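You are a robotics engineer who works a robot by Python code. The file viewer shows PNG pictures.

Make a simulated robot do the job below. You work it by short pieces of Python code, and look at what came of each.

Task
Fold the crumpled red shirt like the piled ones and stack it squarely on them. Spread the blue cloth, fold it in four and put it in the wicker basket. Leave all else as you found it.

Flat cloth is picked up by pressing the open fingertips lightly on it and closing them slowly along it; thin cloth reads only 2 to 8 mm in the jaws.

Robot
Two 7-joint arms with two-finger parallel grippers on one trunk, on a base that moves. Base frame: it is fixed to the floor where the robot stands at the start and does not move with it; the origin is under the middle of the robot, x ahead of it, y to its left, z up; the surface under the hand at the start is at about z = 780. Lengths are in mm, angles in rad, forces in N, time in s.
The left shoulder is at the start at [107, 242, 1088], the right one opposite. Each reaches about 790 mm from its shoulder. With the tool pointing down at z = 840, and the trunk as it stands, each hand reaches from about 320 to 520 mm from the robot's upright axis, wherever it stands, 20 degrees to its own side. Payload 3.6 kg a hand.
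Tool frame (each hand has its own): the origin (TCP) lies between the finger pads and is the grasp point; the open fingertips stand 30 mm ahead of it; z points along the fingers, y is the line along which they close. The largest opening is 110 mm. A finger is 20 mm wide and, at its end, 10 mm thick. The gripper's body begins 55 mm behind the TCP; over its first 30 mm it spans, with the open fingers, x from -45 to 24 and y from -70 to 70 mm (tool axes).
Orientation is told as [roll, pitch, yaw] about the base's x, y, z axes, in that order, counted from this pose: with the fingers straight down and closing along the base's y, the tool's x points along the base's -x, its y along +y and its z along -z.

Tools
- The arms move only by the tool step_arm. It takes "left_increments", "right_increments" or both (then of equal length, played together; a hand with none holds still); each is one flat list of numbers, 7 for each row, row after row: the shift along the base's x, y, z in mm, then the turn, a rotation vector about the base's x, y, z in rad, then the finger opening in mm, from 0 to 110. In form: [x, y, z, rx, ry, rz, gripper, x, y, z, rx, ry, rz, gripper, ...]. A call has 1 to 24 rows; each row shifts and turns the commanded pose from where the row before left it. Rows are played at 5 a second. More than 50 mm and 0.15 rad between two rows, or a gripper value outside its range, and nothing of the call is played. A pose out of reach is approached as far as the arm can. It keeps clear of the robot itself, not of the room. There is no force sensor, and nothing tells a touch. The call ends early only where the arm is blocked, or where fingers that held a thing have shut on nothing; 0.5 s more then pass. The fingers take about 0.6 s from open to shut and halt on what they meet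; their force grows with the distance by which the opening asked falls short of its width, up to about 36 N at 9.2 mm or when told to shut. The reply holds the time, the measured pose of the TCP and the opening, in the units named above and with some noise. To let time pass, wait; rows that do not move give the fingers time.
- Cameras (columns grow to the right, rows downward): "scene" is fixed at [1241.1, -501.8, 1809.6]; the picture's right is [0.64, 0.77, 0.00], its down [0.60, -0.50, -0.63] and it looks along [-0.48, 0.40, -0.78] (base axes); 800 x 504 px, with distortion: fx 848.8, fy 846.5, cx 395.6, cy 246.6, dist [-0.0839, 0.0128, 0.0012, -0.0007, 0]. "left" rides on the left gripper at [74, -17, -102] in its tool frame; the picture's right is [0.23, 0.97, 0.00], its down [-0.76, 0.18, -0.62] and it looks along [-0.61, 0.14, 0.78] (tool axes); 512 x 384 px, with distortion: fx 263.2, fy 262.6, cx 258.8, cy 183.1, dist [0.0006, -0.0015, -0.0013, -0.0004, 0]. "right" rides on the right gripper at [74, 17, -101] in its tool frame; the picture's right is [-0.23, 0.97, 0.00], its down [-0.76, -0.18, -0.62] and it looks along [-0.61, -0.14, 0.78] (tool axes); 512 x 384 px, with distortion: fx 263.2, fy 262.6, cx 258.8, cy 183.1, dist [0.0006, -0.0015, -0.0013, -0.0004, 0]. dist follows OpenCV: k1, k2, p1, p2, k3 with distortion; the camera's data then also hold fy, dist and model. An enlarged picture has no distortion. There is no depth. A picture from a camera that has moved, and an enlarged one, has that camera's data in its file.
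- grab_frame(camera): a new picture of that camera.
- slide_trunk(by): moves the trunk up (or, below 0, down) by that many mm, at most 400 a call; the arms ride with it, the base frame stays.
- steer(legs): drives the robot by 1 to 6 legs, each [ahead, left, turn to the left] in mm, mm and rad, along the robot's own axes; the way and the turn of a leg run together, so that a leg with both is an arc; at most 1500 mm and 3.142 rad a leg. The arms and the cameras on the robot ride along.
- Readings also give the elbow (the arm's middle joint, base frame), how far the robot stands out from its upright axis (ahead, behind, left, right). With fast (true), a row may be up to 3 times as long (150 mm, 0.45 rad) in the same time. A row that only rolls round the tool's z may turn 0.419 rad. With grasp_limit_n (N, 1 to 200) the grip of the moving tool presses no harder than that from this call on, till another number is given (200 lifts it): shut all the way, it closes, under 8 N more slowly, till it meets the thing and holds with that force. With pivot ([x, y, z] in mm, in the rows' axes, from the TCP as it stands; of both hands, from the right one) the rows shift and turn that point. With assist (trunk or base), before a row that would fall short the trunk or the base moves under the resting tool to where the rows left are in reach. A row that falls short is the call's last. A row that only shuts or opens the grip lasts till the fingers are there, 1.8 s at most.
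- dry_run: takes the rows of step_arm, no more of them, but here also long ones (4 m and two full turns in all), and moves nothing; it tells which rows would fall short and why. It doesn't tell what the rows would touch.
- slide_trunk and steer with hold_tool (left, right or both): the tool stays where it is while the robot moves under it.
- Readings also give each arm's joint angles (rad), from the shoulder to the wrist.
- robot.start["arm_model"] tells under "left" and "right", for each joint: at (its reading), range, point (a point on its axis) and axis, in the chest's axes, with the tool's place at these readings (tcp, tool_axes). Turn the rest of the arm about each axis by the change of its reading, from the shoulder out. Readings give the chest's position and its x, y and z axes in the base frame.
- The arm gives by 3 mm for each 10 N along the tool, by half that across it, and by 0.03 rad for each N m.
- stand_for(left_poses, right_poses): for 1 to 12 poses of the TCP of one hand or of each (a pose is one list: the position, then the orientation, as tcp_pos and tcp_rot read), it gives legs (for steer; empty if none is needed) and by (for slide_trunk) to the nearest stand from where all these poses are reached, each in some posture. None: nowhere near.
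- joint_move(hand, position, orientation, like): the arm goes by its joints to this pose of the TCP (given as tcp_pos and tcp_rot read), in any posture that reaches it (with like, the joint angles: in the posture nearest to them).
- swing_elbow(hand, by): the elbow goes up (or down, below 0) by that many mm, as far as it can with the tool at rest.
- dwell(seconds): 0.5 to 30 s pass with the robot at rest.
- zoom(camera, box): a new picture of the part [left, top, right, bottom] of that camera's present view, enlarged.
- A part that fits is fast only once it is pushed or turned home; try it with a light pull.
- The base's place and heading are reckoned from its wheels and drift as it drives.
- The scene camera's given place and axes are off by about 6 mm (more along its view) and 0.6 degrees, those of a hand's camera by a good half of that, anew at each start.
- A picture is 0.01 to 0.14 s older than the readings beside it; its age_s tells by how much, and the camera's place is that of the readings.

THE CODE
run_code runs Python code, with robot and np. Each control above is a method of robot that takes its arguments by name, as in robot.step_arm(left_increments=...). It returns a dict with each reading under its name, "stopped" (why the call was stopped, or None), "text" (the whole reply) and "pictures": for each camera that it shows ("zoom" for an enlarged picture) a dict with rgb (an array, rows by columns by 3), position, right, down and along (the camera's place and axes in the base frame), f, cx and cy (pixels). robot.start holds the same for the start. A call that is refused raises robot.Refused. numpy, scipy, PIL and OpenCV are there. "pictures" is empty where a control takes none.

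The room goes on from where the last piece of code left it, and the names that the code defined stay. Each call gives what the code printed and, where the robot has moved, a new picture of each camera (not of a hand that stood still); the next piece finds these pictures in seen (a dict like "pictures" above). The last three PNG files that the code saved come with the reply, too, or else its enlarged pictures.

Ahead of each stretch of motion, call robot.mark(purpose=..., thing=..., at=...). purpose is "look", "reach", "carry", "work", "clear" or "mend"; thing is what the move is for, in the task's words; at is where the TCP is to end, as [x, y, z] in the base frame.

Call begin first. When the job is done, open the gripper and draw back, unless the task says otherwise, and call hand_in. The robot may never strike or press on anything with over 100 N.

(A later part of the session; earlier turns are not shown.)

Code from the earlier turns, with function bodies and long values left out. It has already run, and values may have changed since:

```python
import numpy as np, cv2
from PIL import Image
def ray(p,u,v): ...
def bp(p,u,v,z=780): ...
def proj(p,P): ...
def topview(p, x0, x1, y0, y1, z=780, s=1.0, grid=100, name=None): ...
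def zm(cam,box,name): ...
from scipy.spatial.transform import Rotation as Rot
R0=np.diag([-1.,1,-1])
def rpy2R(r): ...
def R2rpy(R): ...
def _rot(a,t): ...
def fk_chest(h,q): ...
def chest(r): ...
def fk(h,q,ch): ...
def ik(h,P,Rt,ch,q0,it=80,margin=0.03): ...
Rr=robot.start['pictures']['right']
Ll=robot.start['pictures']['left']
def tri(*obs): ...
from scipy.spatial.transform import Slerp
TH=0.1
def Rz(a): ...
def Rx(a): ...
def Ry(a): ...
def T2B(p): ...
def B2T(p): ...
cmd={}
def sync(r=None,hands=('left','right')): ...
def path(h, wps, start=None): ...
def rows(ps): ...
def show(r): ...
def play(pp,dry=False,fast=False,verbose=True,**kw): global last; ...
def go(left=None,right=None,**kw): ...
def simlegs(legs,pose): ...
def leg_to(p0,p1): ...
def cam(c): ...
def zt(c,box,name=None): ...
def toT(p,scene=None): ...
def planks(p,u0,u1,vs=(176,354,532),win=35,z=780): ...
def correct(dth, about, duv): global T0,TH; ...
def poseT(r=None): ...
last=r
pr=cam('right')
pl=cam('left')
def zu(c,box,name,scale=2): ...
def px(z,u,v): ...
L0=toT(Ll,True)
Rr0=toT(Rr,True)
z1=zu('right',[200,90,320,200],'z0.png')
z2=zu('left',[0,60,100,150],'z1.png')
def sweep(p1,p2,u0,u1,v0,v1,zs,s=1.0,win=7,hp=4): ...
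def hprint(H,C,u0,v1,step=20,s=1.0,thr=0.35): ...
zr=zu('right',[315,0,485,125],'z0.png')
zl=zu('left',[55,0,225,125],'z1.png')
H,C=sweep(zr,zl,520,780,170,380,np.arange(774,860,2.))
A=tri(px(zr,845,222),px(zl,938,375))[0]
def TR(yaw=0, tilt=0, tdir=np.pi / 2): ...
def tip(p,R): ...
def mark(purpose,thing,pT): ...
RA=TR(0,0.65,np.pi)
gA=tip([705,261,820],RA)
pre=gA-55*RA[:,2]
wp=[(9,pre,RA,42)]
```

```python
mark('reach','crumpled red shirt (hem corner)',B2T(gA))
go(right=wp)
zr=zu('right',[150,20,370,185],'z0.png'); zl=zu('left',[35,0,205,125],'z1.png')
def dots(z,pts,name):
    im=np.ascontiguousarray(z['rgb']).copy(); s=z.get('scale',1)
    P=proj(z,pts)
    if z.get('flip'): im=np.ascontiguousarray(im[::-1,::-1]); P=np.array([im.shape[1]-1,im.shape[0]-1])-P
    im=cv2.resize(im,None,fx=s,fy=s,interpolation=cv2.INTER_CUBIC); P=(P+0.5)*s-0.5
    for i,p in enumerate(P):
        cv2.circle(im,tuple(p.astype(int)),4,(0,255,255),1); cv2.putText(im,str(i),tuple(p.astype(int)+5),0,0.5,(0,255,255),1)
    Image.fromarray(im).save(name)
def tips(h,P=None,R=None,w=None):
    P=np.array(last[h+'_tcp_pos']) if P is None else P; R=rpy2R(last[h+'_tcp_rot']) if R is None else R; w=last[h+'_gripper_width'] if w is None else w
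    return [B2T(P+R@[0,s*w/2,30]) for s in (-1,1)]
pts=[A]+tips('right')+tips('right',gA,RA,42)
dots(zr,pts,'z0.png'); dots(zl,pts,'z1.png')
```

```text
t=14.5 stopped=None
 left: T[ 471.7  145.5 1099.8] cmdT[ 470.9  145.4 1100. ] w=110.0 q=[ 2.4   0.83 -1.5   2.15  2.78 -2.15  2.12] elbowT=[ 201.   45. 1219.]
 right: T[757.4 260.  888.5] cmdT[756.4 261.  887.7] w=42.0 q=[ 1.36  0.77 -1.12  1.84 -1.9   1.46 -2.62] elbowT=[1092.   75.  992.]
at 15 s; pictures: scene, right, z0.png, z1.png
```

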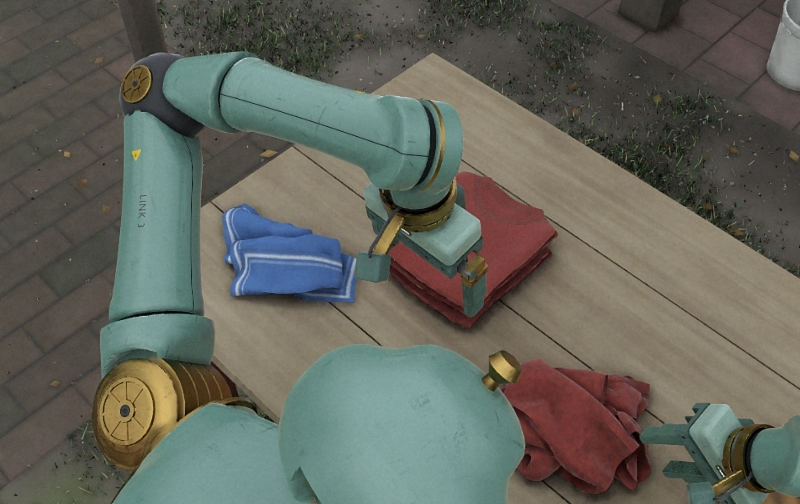

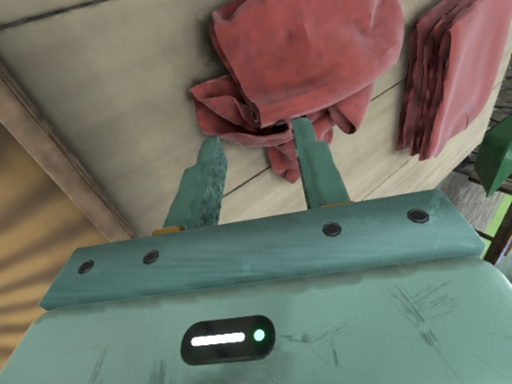

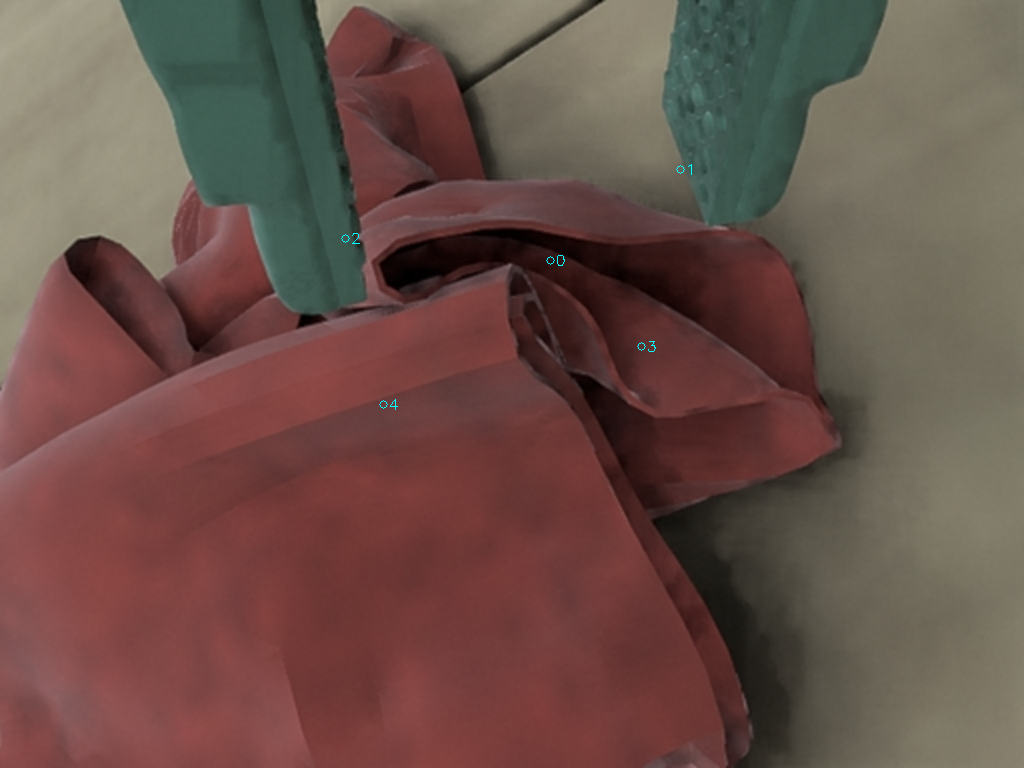

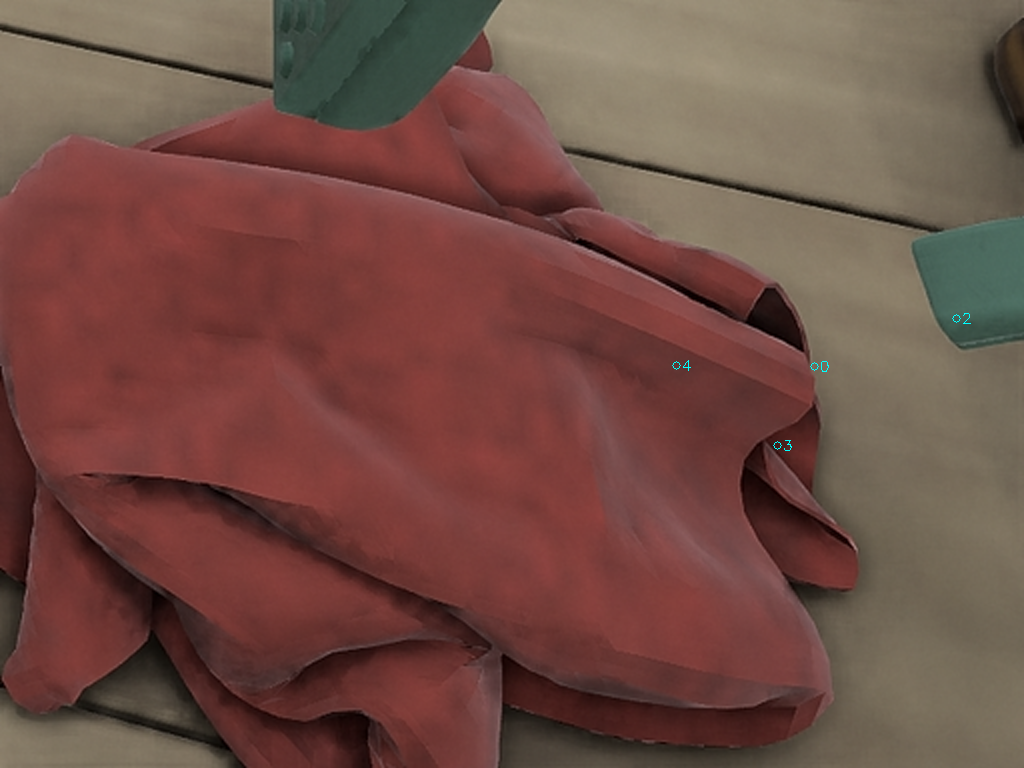

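```python
A2=tri(px(zr,512,265),px(zl,812,368)); print(A2, tri(px(zr,517,357),px(zl,812,402)), tri(px(zr,660,415),px(zl,800,508)))
gA=tip([700,262,822],RA)
go(right=[(4,gA,RA,42),(5,None,None,0),(1,None,None,0)])
zr=zu('right',[150,20,370,185],'z0.png'); zl=zu('left',[35,0,205,125],'z1.png')
```

```text
(array([718.3745539 , 268.86817797, 833.9152891 ]), [np.float64(1.3), np.float64(1.3)]) (array([715.07944068, 257.53698604, 834.64877255]), [np.float64(0.9), np.float64(0.9)]) (array([722.31455389, 247.93057461, 808.71954492]), [np.float64(1.2), np.float64(1.2)])
t=17.5 stopped=None
 left: T[ 471.6  145.4 1099.8] cmdT[ 470.9  145.4 1100. ] w=110.0 q=[ 2.4   0.83 -1.5   2.15  2.78 -2.15  2.12] elbowT=[ 201.   45. 1219.]
 right: T[718.3 260.6 846.7] cmdT[718.2 262.  845.9] w=3.6 q=[ 1.31  0.66 -1.18  1.79 -1.99  1.37 -2.56] elbowT=[1063.   88.  969.]
at 18 s; pictures: scene, right, z0.png, z1.png
```

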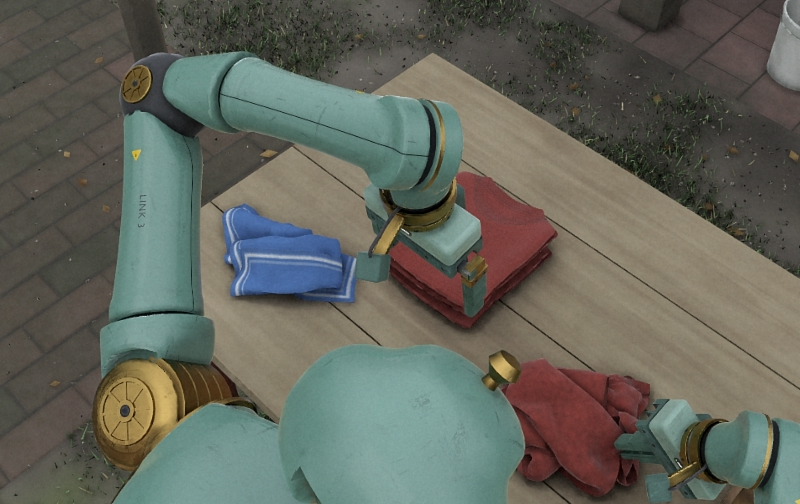

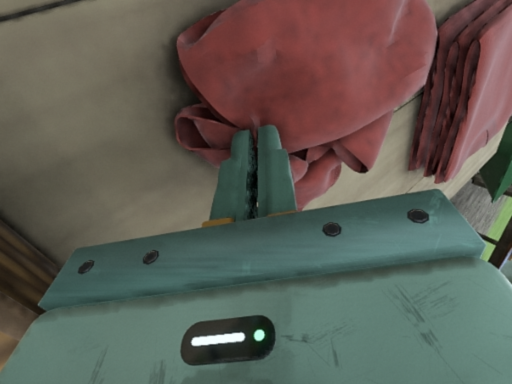

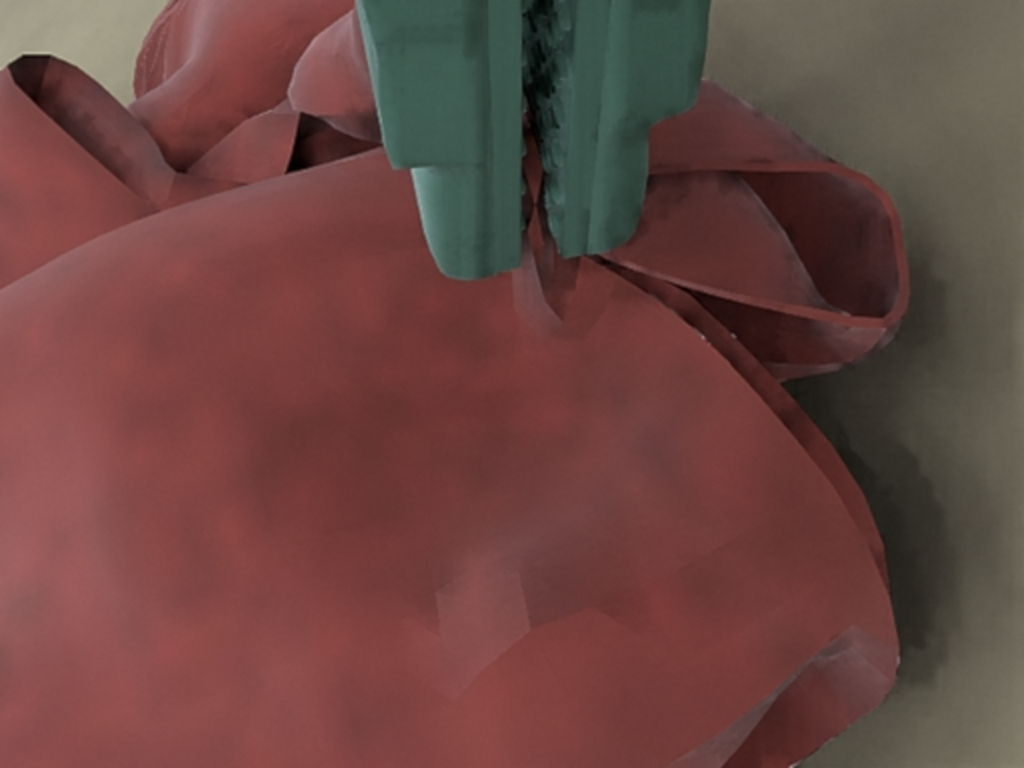

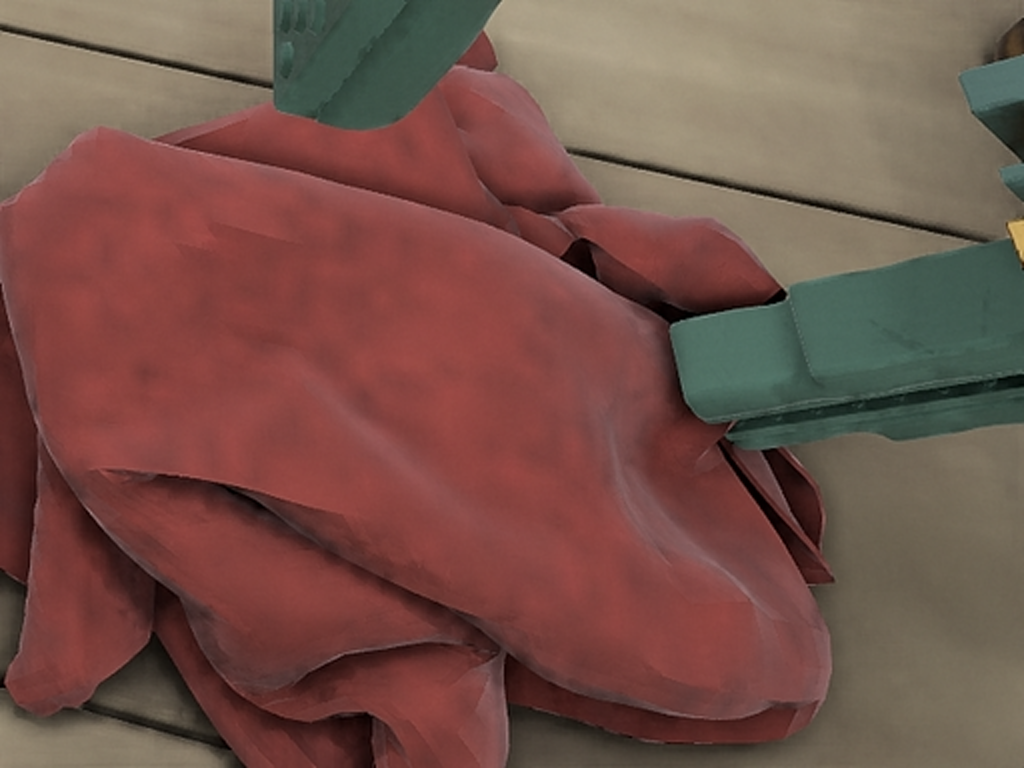

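```python
mark('work','crumpled red shirt (open the heap)',[760,190,1040])
R1=TR(-0.3,0.45,np.pi)
go(right=[(3,tip([712,250,880],RA),RA,0),(6,tip([745,190,1010],R1),R1,0)])
zl=zu('left',[0,0,240,180],'z1.png'); zs=zu('scene',[480,320,740,504],'z2.png',1.5)
```

```text
t=19.9 stopped=None
 left: T[ 471.6  145.6 1099.6] cmdT[ 470.9  145.4 1100. ] w=110.0 q=[ 2.4   0.83 -1.5   2.15  2.79 -2.15  2.12] elbowT=[ 201.   45. 1219.]
 right: T[ 758.8  189.5 1038.2] cmdT[ 758.  190. 1037.] w=3.4 q=[ 1.76  0.75 -1.08  2.06 -1.88  1.88 -2.09] elbowT=[1089.   98. 1088.]
at 21 s; pictures: scene, right, z1.png, z2.png
```

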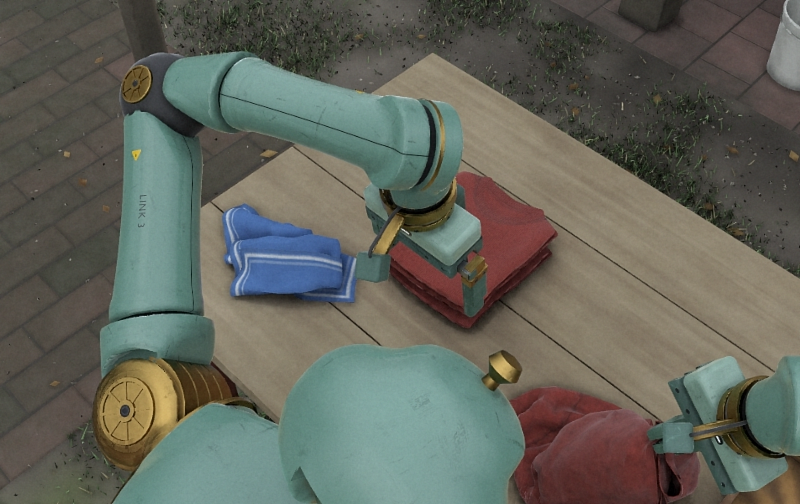

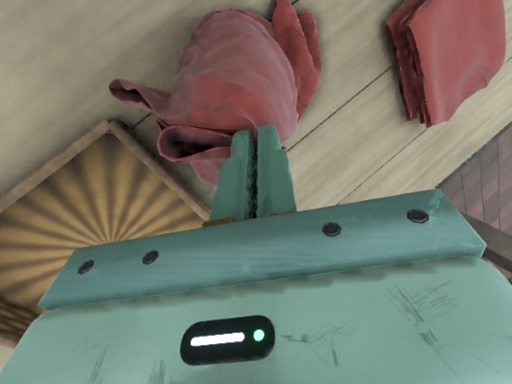

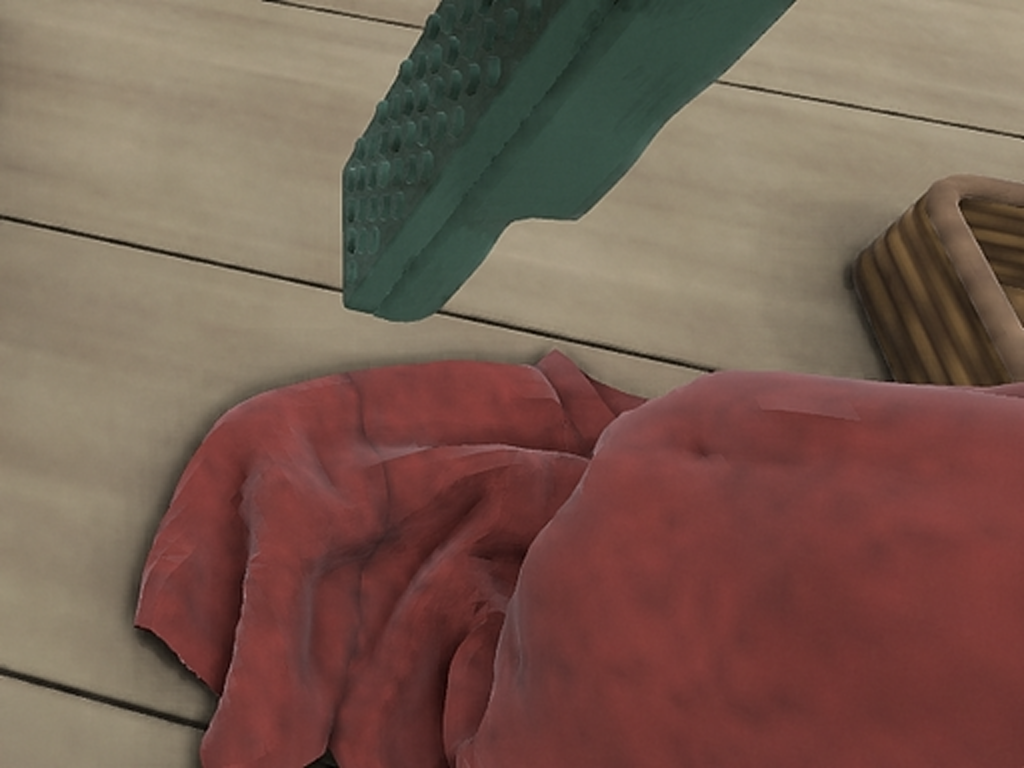

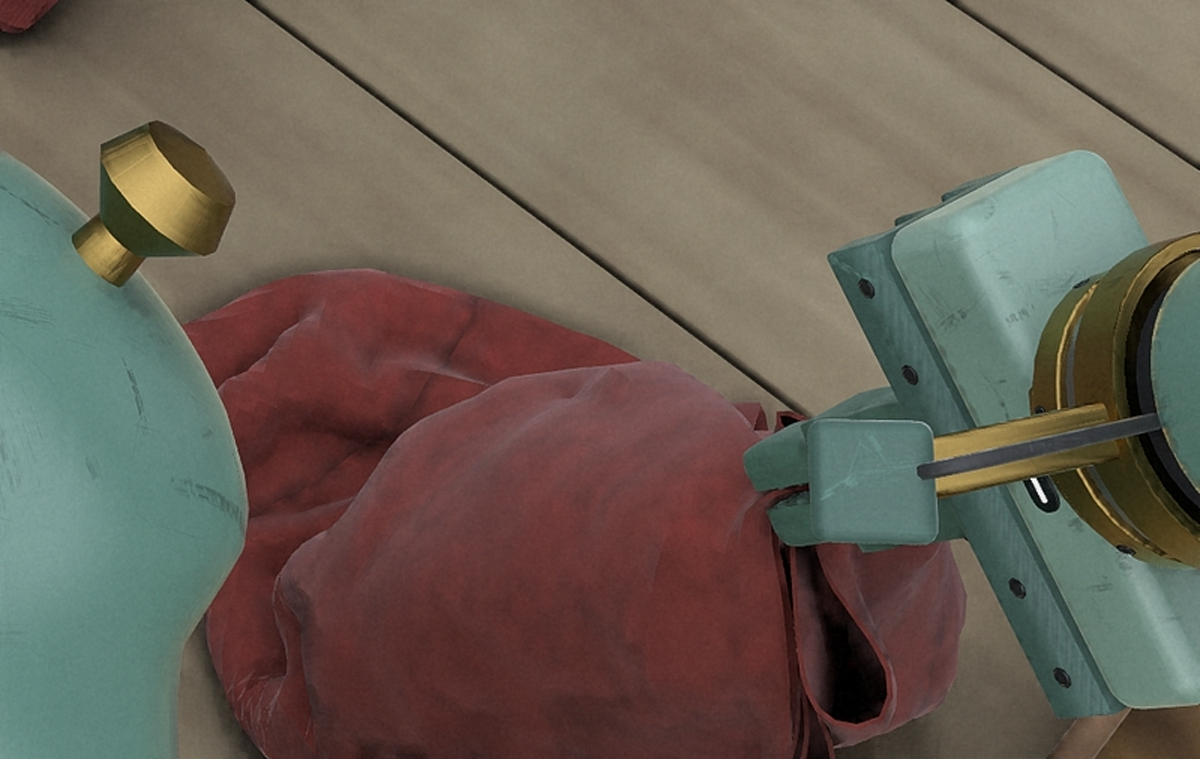

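```python
zr=zu('right',[95,0,335,190],'z0.png'); zr2=zu('right',[140,100,280,205],'z1.png'); zs=zu('scene',[620,400,740,504],'z2.png',1.5)
```

```text
at 21 s; pictures: z0.png, z1.png, z2.png
```

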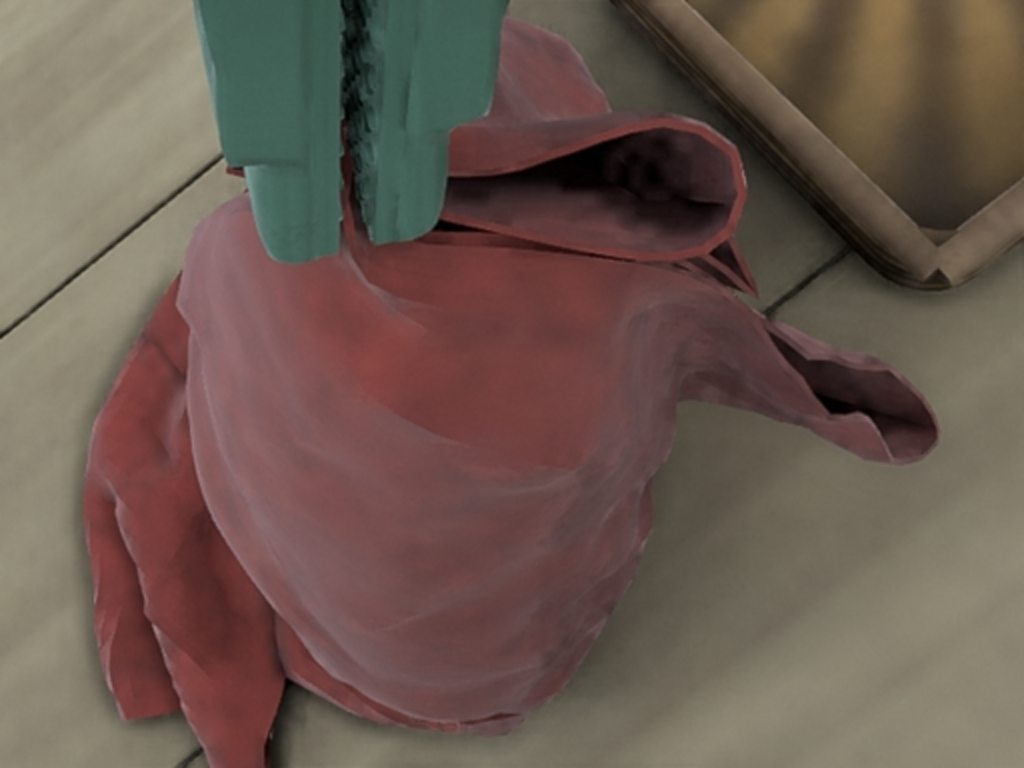

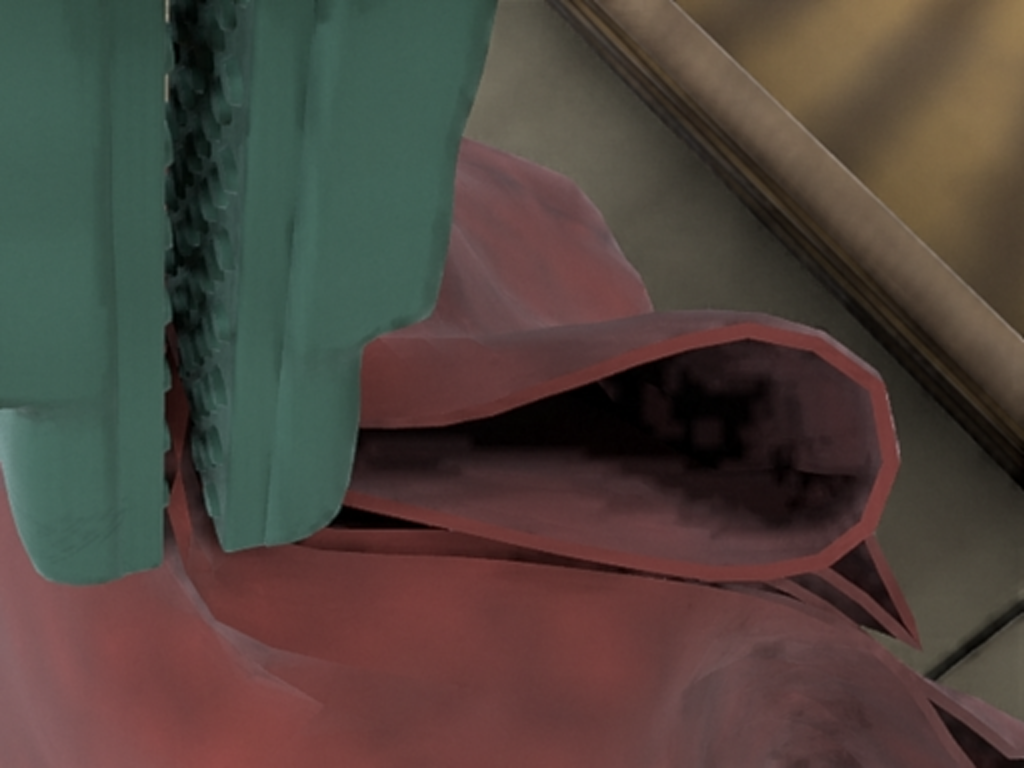

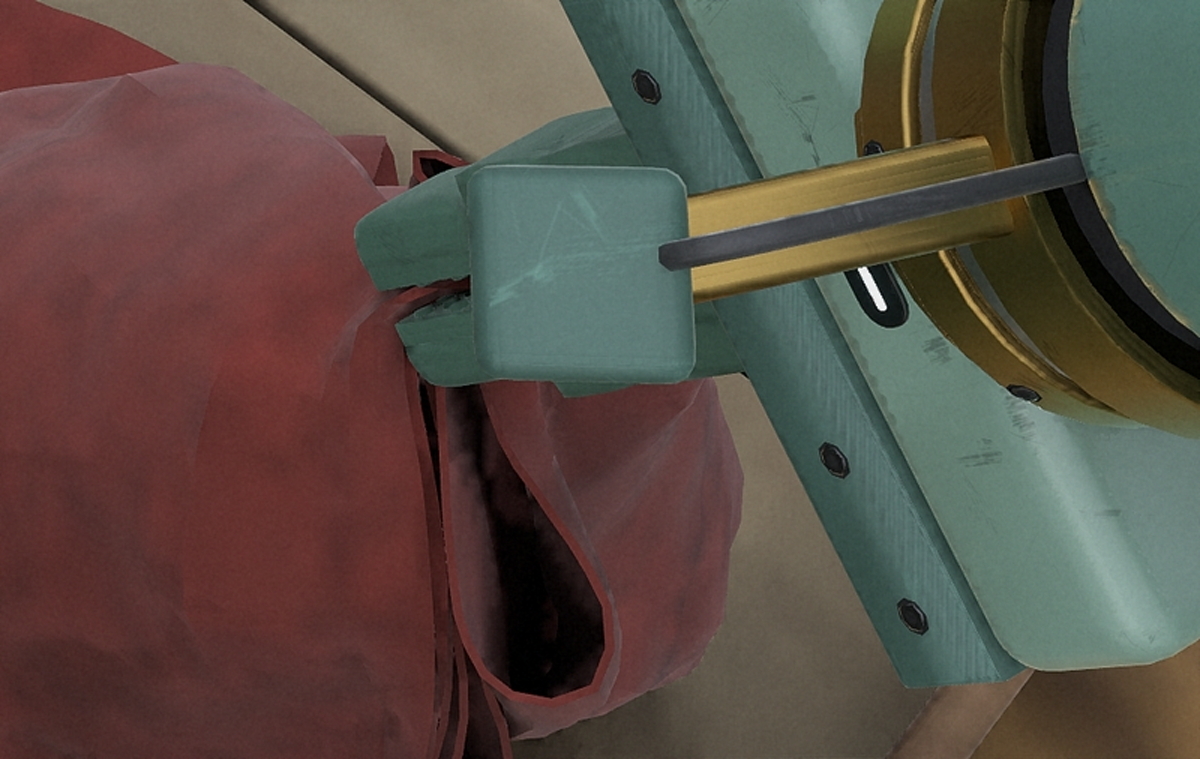

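```python
mark('reach','crumpled red shirt (shoulder)',[535,250,812])
RL=TR(0,0.12,0)
go(left=[(6,T2B([505,180,965]),RL,60)])
zl=zu('left',[90,0,330,180],'z1.png')
pl=cam('left'); topview(pl,420,720,100,380,z=788,s=3,grid=20,name='t0.png')
```

```text
t=22.5 stopped=None
 left: T[506.3 179.5 965. ] cmdT[505. 180. 965.] w=60.0 q=[ 1.94  0.78 -1.48  2.13  2.37 -1.89  1.97] elbowT=[ 211.   92. 1121.]
 right: T[ 758.6  189.3 1038.2] cmdT[ 758.  190. 1037.] w=3.4 q=[ 1.76  0.75 -1.08  2.06 -1.88  1.87 -2.09] elbowT=[1089.   98. 1088.]
at 23 s; pictures: scene, left, z1.png, t0.png
```

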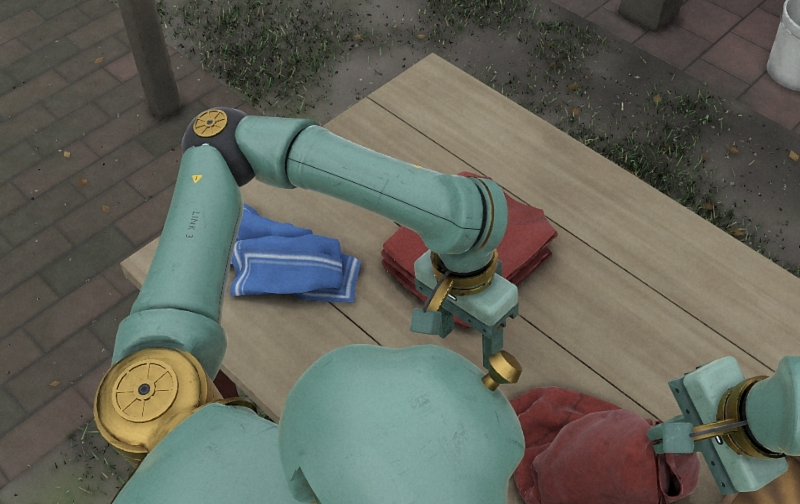

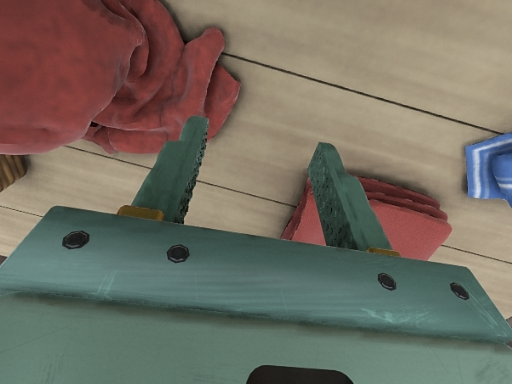

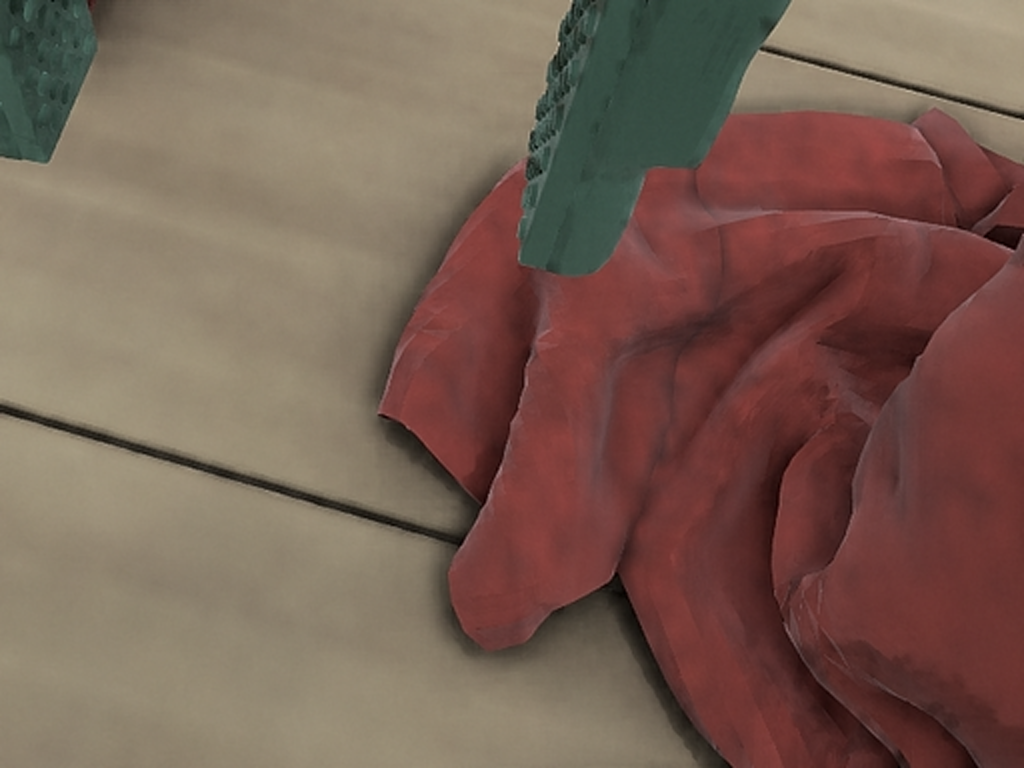

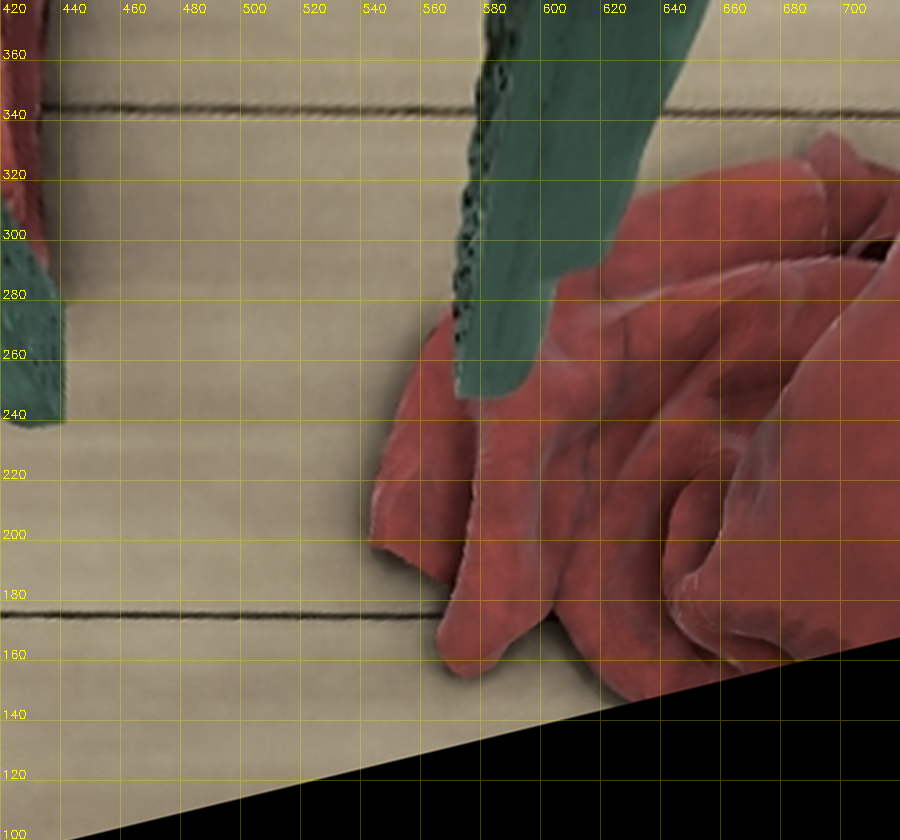

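```python
zl0=zl
za=zu('left',[60,100,160,175],'z0.png'); zb=zu('left',[165,15,265,110],'z1.png'); zc=zu('right',[230,0,350,110],'z2.png')
```

```text
at 23 s; pictures: z0.png, z1.png, z2.png
```

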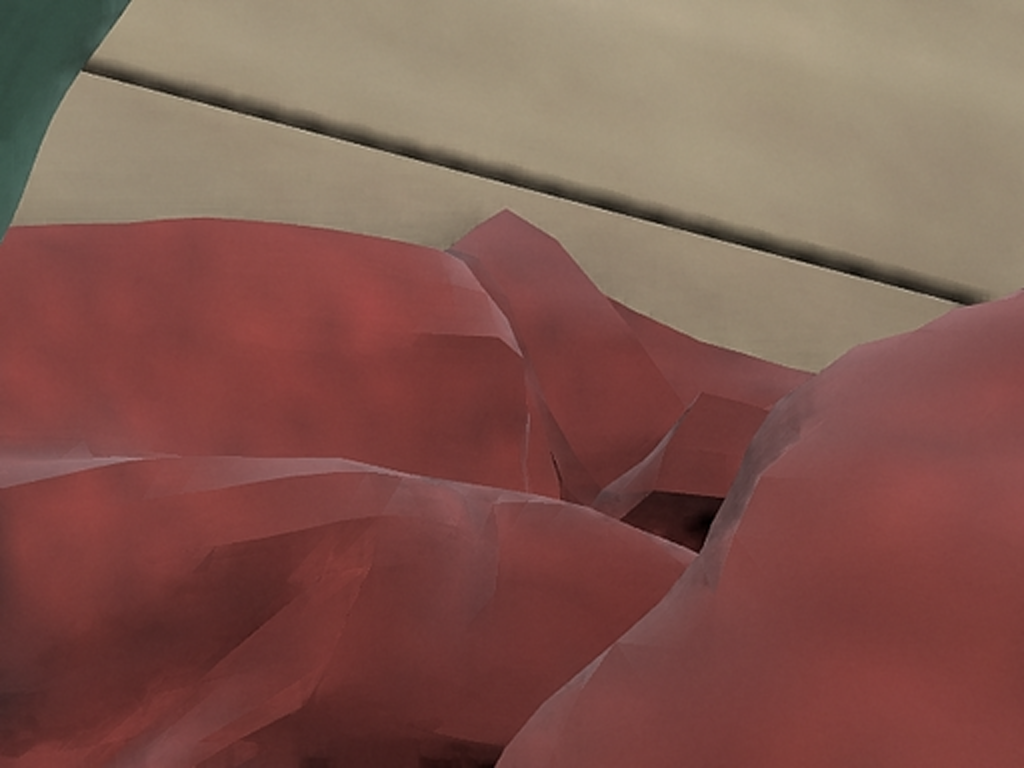

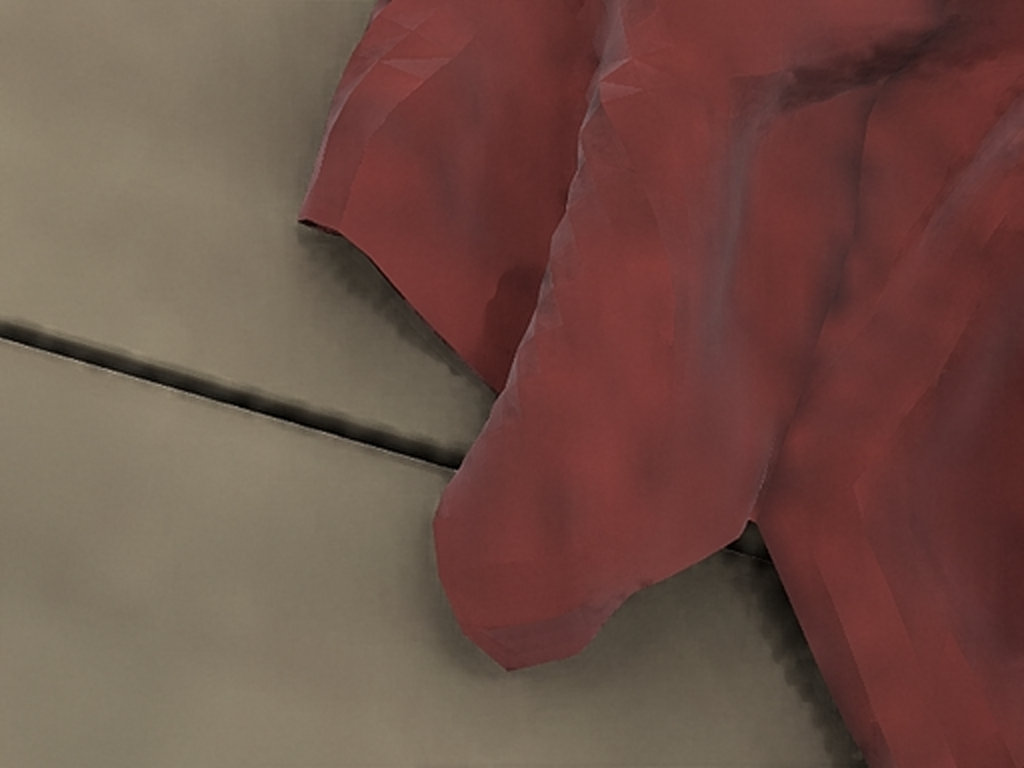

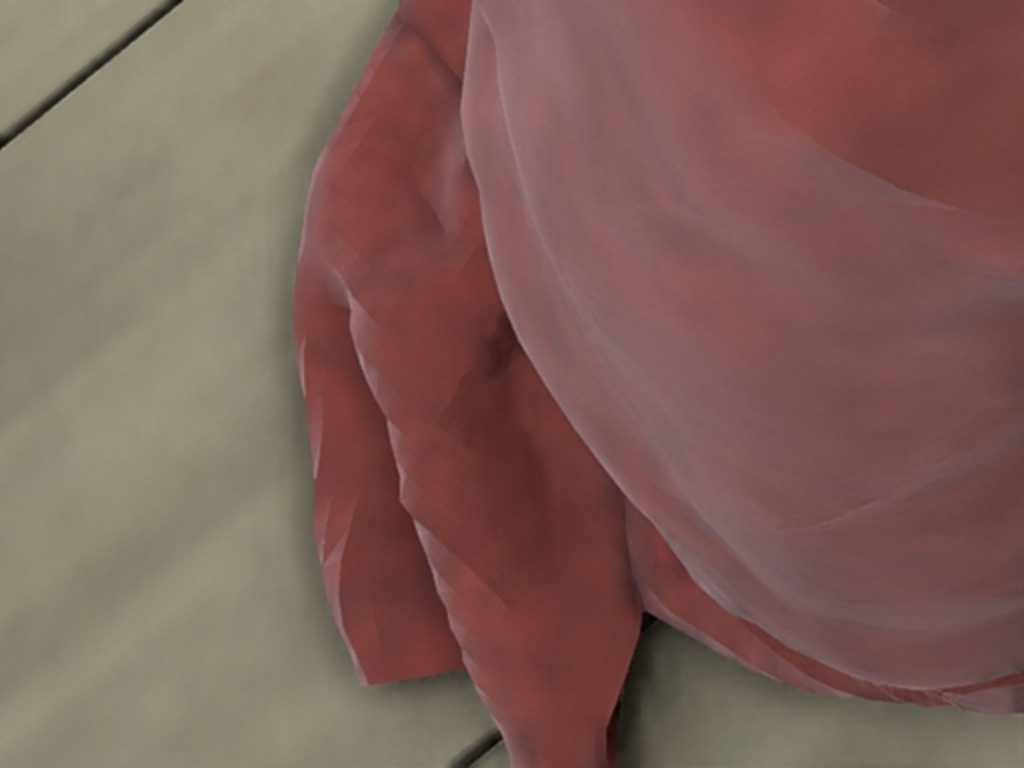

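```python
RL=TR(np.pi/2+0.15,0,0)
wp=[(6,T2B([545,290,940]),TR(0.85,0.05,0),52),(6,T2B([622,310,880]),RL,46)]
go(left=wp+[(3,T2B([622,310,810]),RL,46)],dry=True)
```

```text
left rows 15 max step 27.2 0.145
DRY: every row is in reach
at 23 s; pictures: scene
```

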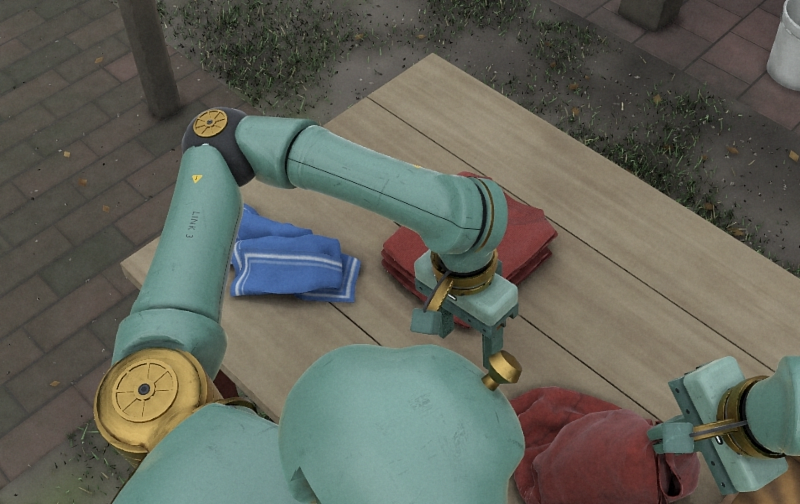

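```python
mark('reach','crumpled red shirt (shoulder)',[622,310,810])
go(left=wp)
zl=zu('left',[130,0,370,180],'z1.png')
pl=cam('left'); topview(pl,520,720,220,380,z=786,s=4,grid=20,name='t0.png')
dots(zl,tips('left')+tips('left',T2B([622,310,810]),RL,46),'z1.png')
```

```text
t=26.8 stopped=None
 left: T[623.1 309.3 880.7] cmdT[622. 310. 880.] w=46.0 q=[ 2.26  0.01 -2.34  1.36  2.6  -1.21  3.01] elbowT=[ 427.  143. 1204.]
 right: T[ 758.9  189.4 1038. ] cmdT[ 758.  190. 1037.] w=3.4 q=[ 1.74  0.75 -1.06  2.06 -1.9   1.89 -2.09] elbowT=[1087.   98. 1085.]
at 27 s; pictures: scene, left, t0.png, z1.png
```

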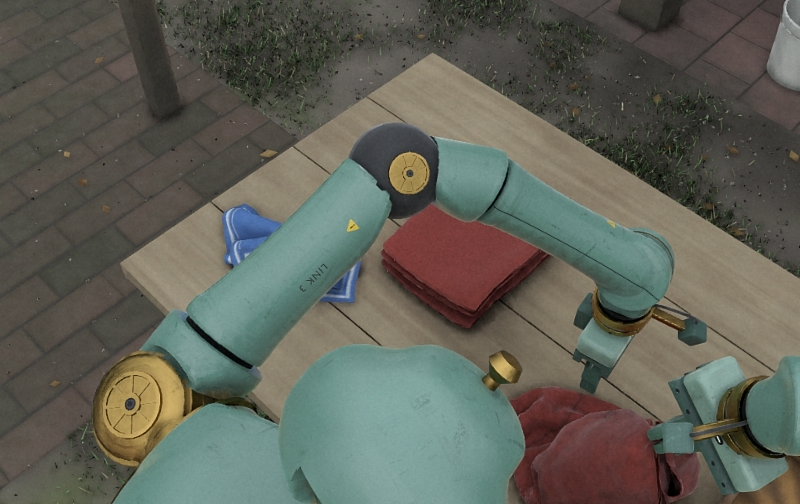

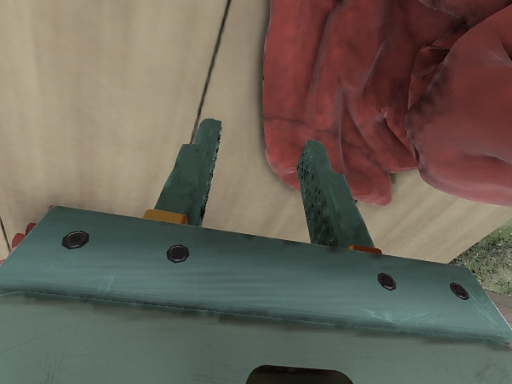

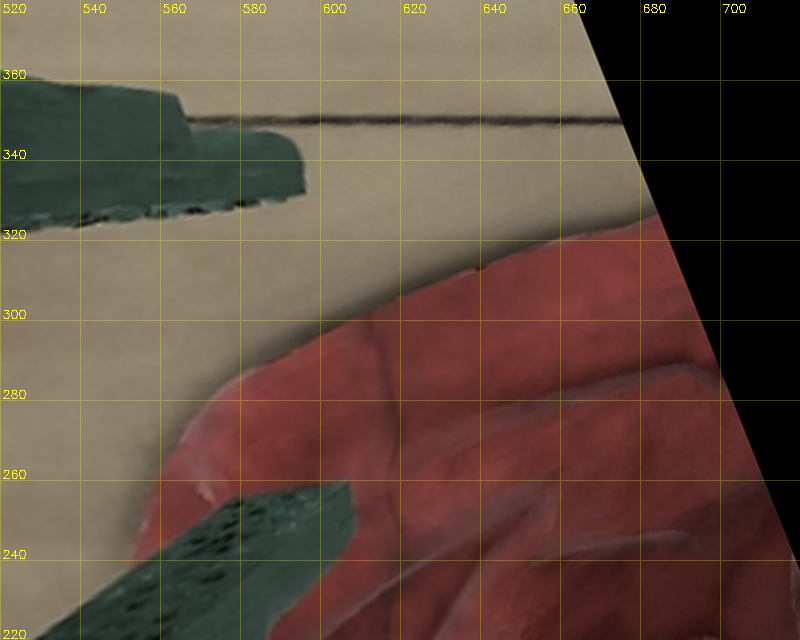

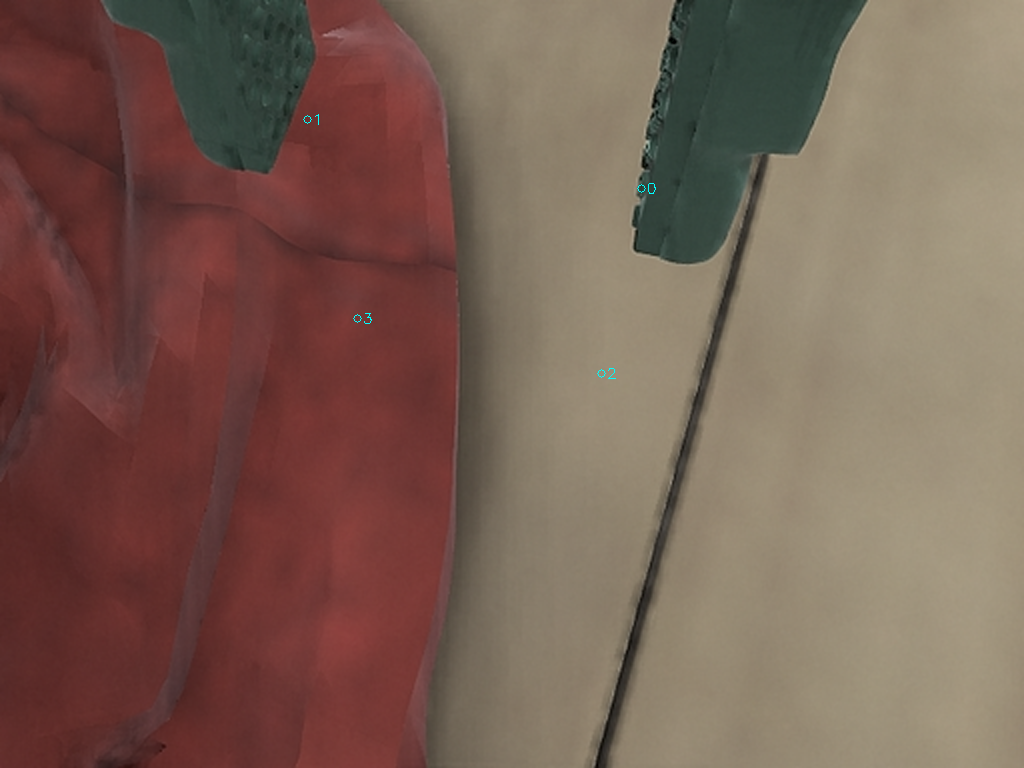

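```python
def iktrack(h,poses,q0=None,ch=None,n=8,P0=None,Rs=None,pr=True):
    ch=ch or chest(last); q=np.array(last[h+'_joint angles'] if q0 is None else q0); P0=cmd[h][0] if P0 is None else P0; Rs=cmd[h][1] if Rs is None else Rs
    ok=True
    for P,R in poses:
        sl=Slerp([0,1],Rot.from_matrix([Rs,R])); worst=(0,0)
        for t in np.linspace(0,1,n+1)[1:]:
            q,e,a=ik(h,P0+(P-P0)*t,sl(t).as_matrix(),ch,q); worst=(max(worst[0],e),max(worst[1],a))
        if pr: print(h,B2T(P).round(),'err',np.round(worst,2),'q',q.round(2),'elbow',B2T(fk(h,q,ch)[2][3]).round())
        ok&=worst[0]<3 and worst[1]<0.02
        P0,Rs=P,R
    return ok,q
for yaw in (1.57,1.2,0.9):
    print('yaw',yaw)
    iktrack('left',[(T2B([520,280,830]),TR(yaw,0)),(T2B([510,330,1250]),TR(yaw,1.0)),(T2B([510,200,1000]),TR(yaw,0.6)),(T2B([510,40,820]),TR(yaw,0.4))])
print('flipped')
iktrack('left',[(T2B([622,310,880]),TR(0.2,0)),(T2B([622,310,810]),TR(-1.3,0)),(T2B([520,280,830]),TR(-1.57,0)),(T2B([510,330,1250]),TR(-1.57,1.0)),(T2B([510,200,1000]),TR(-1.57,0.6)),(T2B([510,40,820]),TR(-1.57,0.4))])
iktrack('right',[(T2B([790,280,830]),TR(-1.57,0)),(T2B([790,330,1250]),TR(-1.57,1.0)),(T2B([790,200,1000]),TR(-1.57,0.6)),(T2B([790,40,820]),TR(-1.57,0.4))])
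```

```text
yaw 1.57
left [520. 280. 830.] err [0.14 0.  ] q [ 2.27  0.27 -2.47  1.67  2.33 -0.98  2.83] elbow [ 345.  138. 1202.]
left [ 510.  330. 1250.] err [15.1   0.07] q [ 2.94  0.49 -2.17  1.68  2.01 -1.18  2.97] elbow [ 285.   -7. 1339.]
left [ 510.  200. 1000.] err [41.13  0.21] q [ 2.94  0.39 -2.54  2.17  2.12 -0.78  2.97] elbow [ 306.    3. 1343.]
left [510.  40. 820.] err [71.33  0.33] q [ 2.94 -0.37 -2.54  2.48  2.18 -0.11  2.97] elbow [ 539.   -2. 1334.]
yaw 1.2
left [520. 280. 830.] err [0. 0.] q [ 2.21  0.33 -2.36  1.67  2.25 -1.08  2.54] elbow [ 328.  139. 1185.]
left [ 510.  330. 1250.] err [0.05 0.  ] q [ 2.94  0.5  -2.14  1.77  1.92 -1.24  2.78] elbow [ 282.   -8. 1338.]
left [ 510.  200. 1000.] err [67.82  0.18] q [ 2.94  0.39 -2.54  2.3   1.82 -0.78  2.97] elbow [ 309.    3. 1344.]
left [510.  40. 820.] err [66.5  0.3] q [ 2.94 -0.37 -2.54  2.47  2.14 -0.18  2.97] elbow [ 539.   -2. 1334.]
yaw 0.9
left [520. 280. 830.] err [0. 0.] q [ 2.17  0.37 -2.3   1.67  2.21 -1.15  2.29] elbow [ 318.  140. 1173.]
left [ 510.  330. 1250.] err [0.05 0.  ] q [ 2.94  0.5  -2.14  1.77  1.92 -1.24  2.48] elbow [ 283.   -9. 1339.]
left [ 510.  200. 1000.] err [12.52  0.05] q [ 2.94  0.4  -2.45  2.4   1.69 -0.92  2.97] elbow [3.060e+02 1.000e+00 1.344e+03]
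left [510.  40. 820.] err [64.11  0.27] q [ 2.94 -0.37 -2.54  2.48  1.86 -0.21  2.97] elbow [ 539.   -2. 1334.]
flipped
left [622. 310. 880.] err [0. 0.] q [ 2.07  0.15 -2.01  1.36  2.34 -1.48  1.72] elbow [ 390.  159. 1153.]
left [622. 310. 810.] err [0.01 0.  ] q [ 1.76  0.19 -1.79  1.31  2.05 -1.6   0.3 ] elbow [ 381.  164. 1066.]
left [520. 280. 830.] err [0.28 0.  ] q [ 1.8   0.54 -1.77  1.67  2.03 -1.64  0.06] elbow [ 276.  136. 1078.]
left [ 510.  330. 1250.] err [0.04 0.  ] q [ 2.45  0.6  -1.49  1.77  1.82 -1.82  0.17] elbow [ 257.   72. 1252.]
left [ 510.  200. 1000.] err [0.01 0.  ] q [ 2.26  0.73 -1.74  2.41  1.84 -1.78  0.69] elbow [ 223.   82. 1191.]
left [510.  40. 820.] err [61.25  0.09] q [ 2.44 -0.29 -2.54  2.48  1.11 -0.91  1.58] elbow [ 514.  106. 1241.]
right [790. 280. 830.] err [0.02 0.  ] q [ 1.53  0.55 -1.4   1.68 -2.46  1.97 -1.12] elbow [1033.  123. 1014.]
right [ 790.  330. 1250.] err [0.04 0.  ] q [ 2.26  0.56 -1.24  1.77 -2.72  2.05 -1.16] elbow [1036.  101. 1216.]
right [ 790.  200. 1000.] err [0.01 0.  ] q [ 1.87  0.71 -1.34  2.41 -2.74  2.22 -0.75] elbow [1075.  107. 1109.]
right [790.  40. 820.] err [56.77  0.1 ] q [ 2.17  0.04 -2.38  2.48 -2.56  1.35  0.62] elbow [ 886.  153. 1178.]
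at 27 s; pictures: none, as the robot has not moved
```

```python
yaw0=np.pi/2+0.15; yaw1=-np.pi/2+0.3
n=8; pp=[[cmd['left'][0].copy(),TR(yaw0+(yaw1-yaw0)*i/n),46-6*i/n] for i in range(n+1)]
RL=TR(yaw1)
pp+=path('left',[(2,T2B([620,298,835]),RL,40),(3,T2B([620,298,809]),RL,40)],start=pp[-1])[1:]
rr=rows(pp); print(rr.round(2))
r=robot.step_arm(left_increments=[float(x) for x in rr.ravel()]); last=r; cmd['left']=pp[-1]; show(r); print(r['text'][-200:])
zl=zu('left',[150,40,350,190],'z1.png')
```

```text
[[  0.     0.     0.     0.     0.    -0.37  45.25]
 [  0.     0.     0.     0.     0.    -0.37  44.5 ]
 [  0.     0.     0.     0.     0.    -0.37  43.75]
 [  0.     0.     0.     0.     0.    -0.37  43.  ]
 [  0.     0.     0.     0.     0.    -0.37  42.25]
 [  0.     0.     0.     0.     0.    -0.37  41.5 ]
 [  0.     0.     0.     0.     0.    -0.37  40.75]
 [  0.     0.     0.     0.     0.    -0.37  40.  ]
 [ -0.15  -8.21 -26.28   0.     0.    -0.    40.  ]
 [ -0.07  -3.95 -18.72   0.     0.    -0.    40.  ]
 [  0.     0.   -12.39   0.     0.     0.    40.  ]
 [  0.     0.    -9.57   0.     0.     0.    40.  ]
 [  0.     0.    -4.04   0.     0.     0.    40.  ]]
t=29.8 stopped=None
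 left: T[620.8 296.9 811.1] cmdT[620. 298. 809.] w=39.8 q=[ 1.73  0.22 -1.73  1.39  2.01 -1.65  0.41] elbowT=[ 371.  162. 1057.]
 right: T[ 758.8  189.2 1038.3] cmdT[ 758.  190. 1037.] w=3.4 q=[ 1.74  0.75 -1.06  2.06 -1.9   1.89 -2.09] elbowT=[1087.   98. 1085.]
[1059.6, -485.5, 1.718]
stands out: [610.0, 310.0, 350.0, 510.0]
chest position: [1047.5, -400.5, 1093.2]
chest axes: [[-0.1416, 0.9593, -0.2441], [-0.9893, -0.146, 0.0001], [-0.0356, 0.2415, 0.9697]]
at 30 s; pictures: scene, left, z1.png
```

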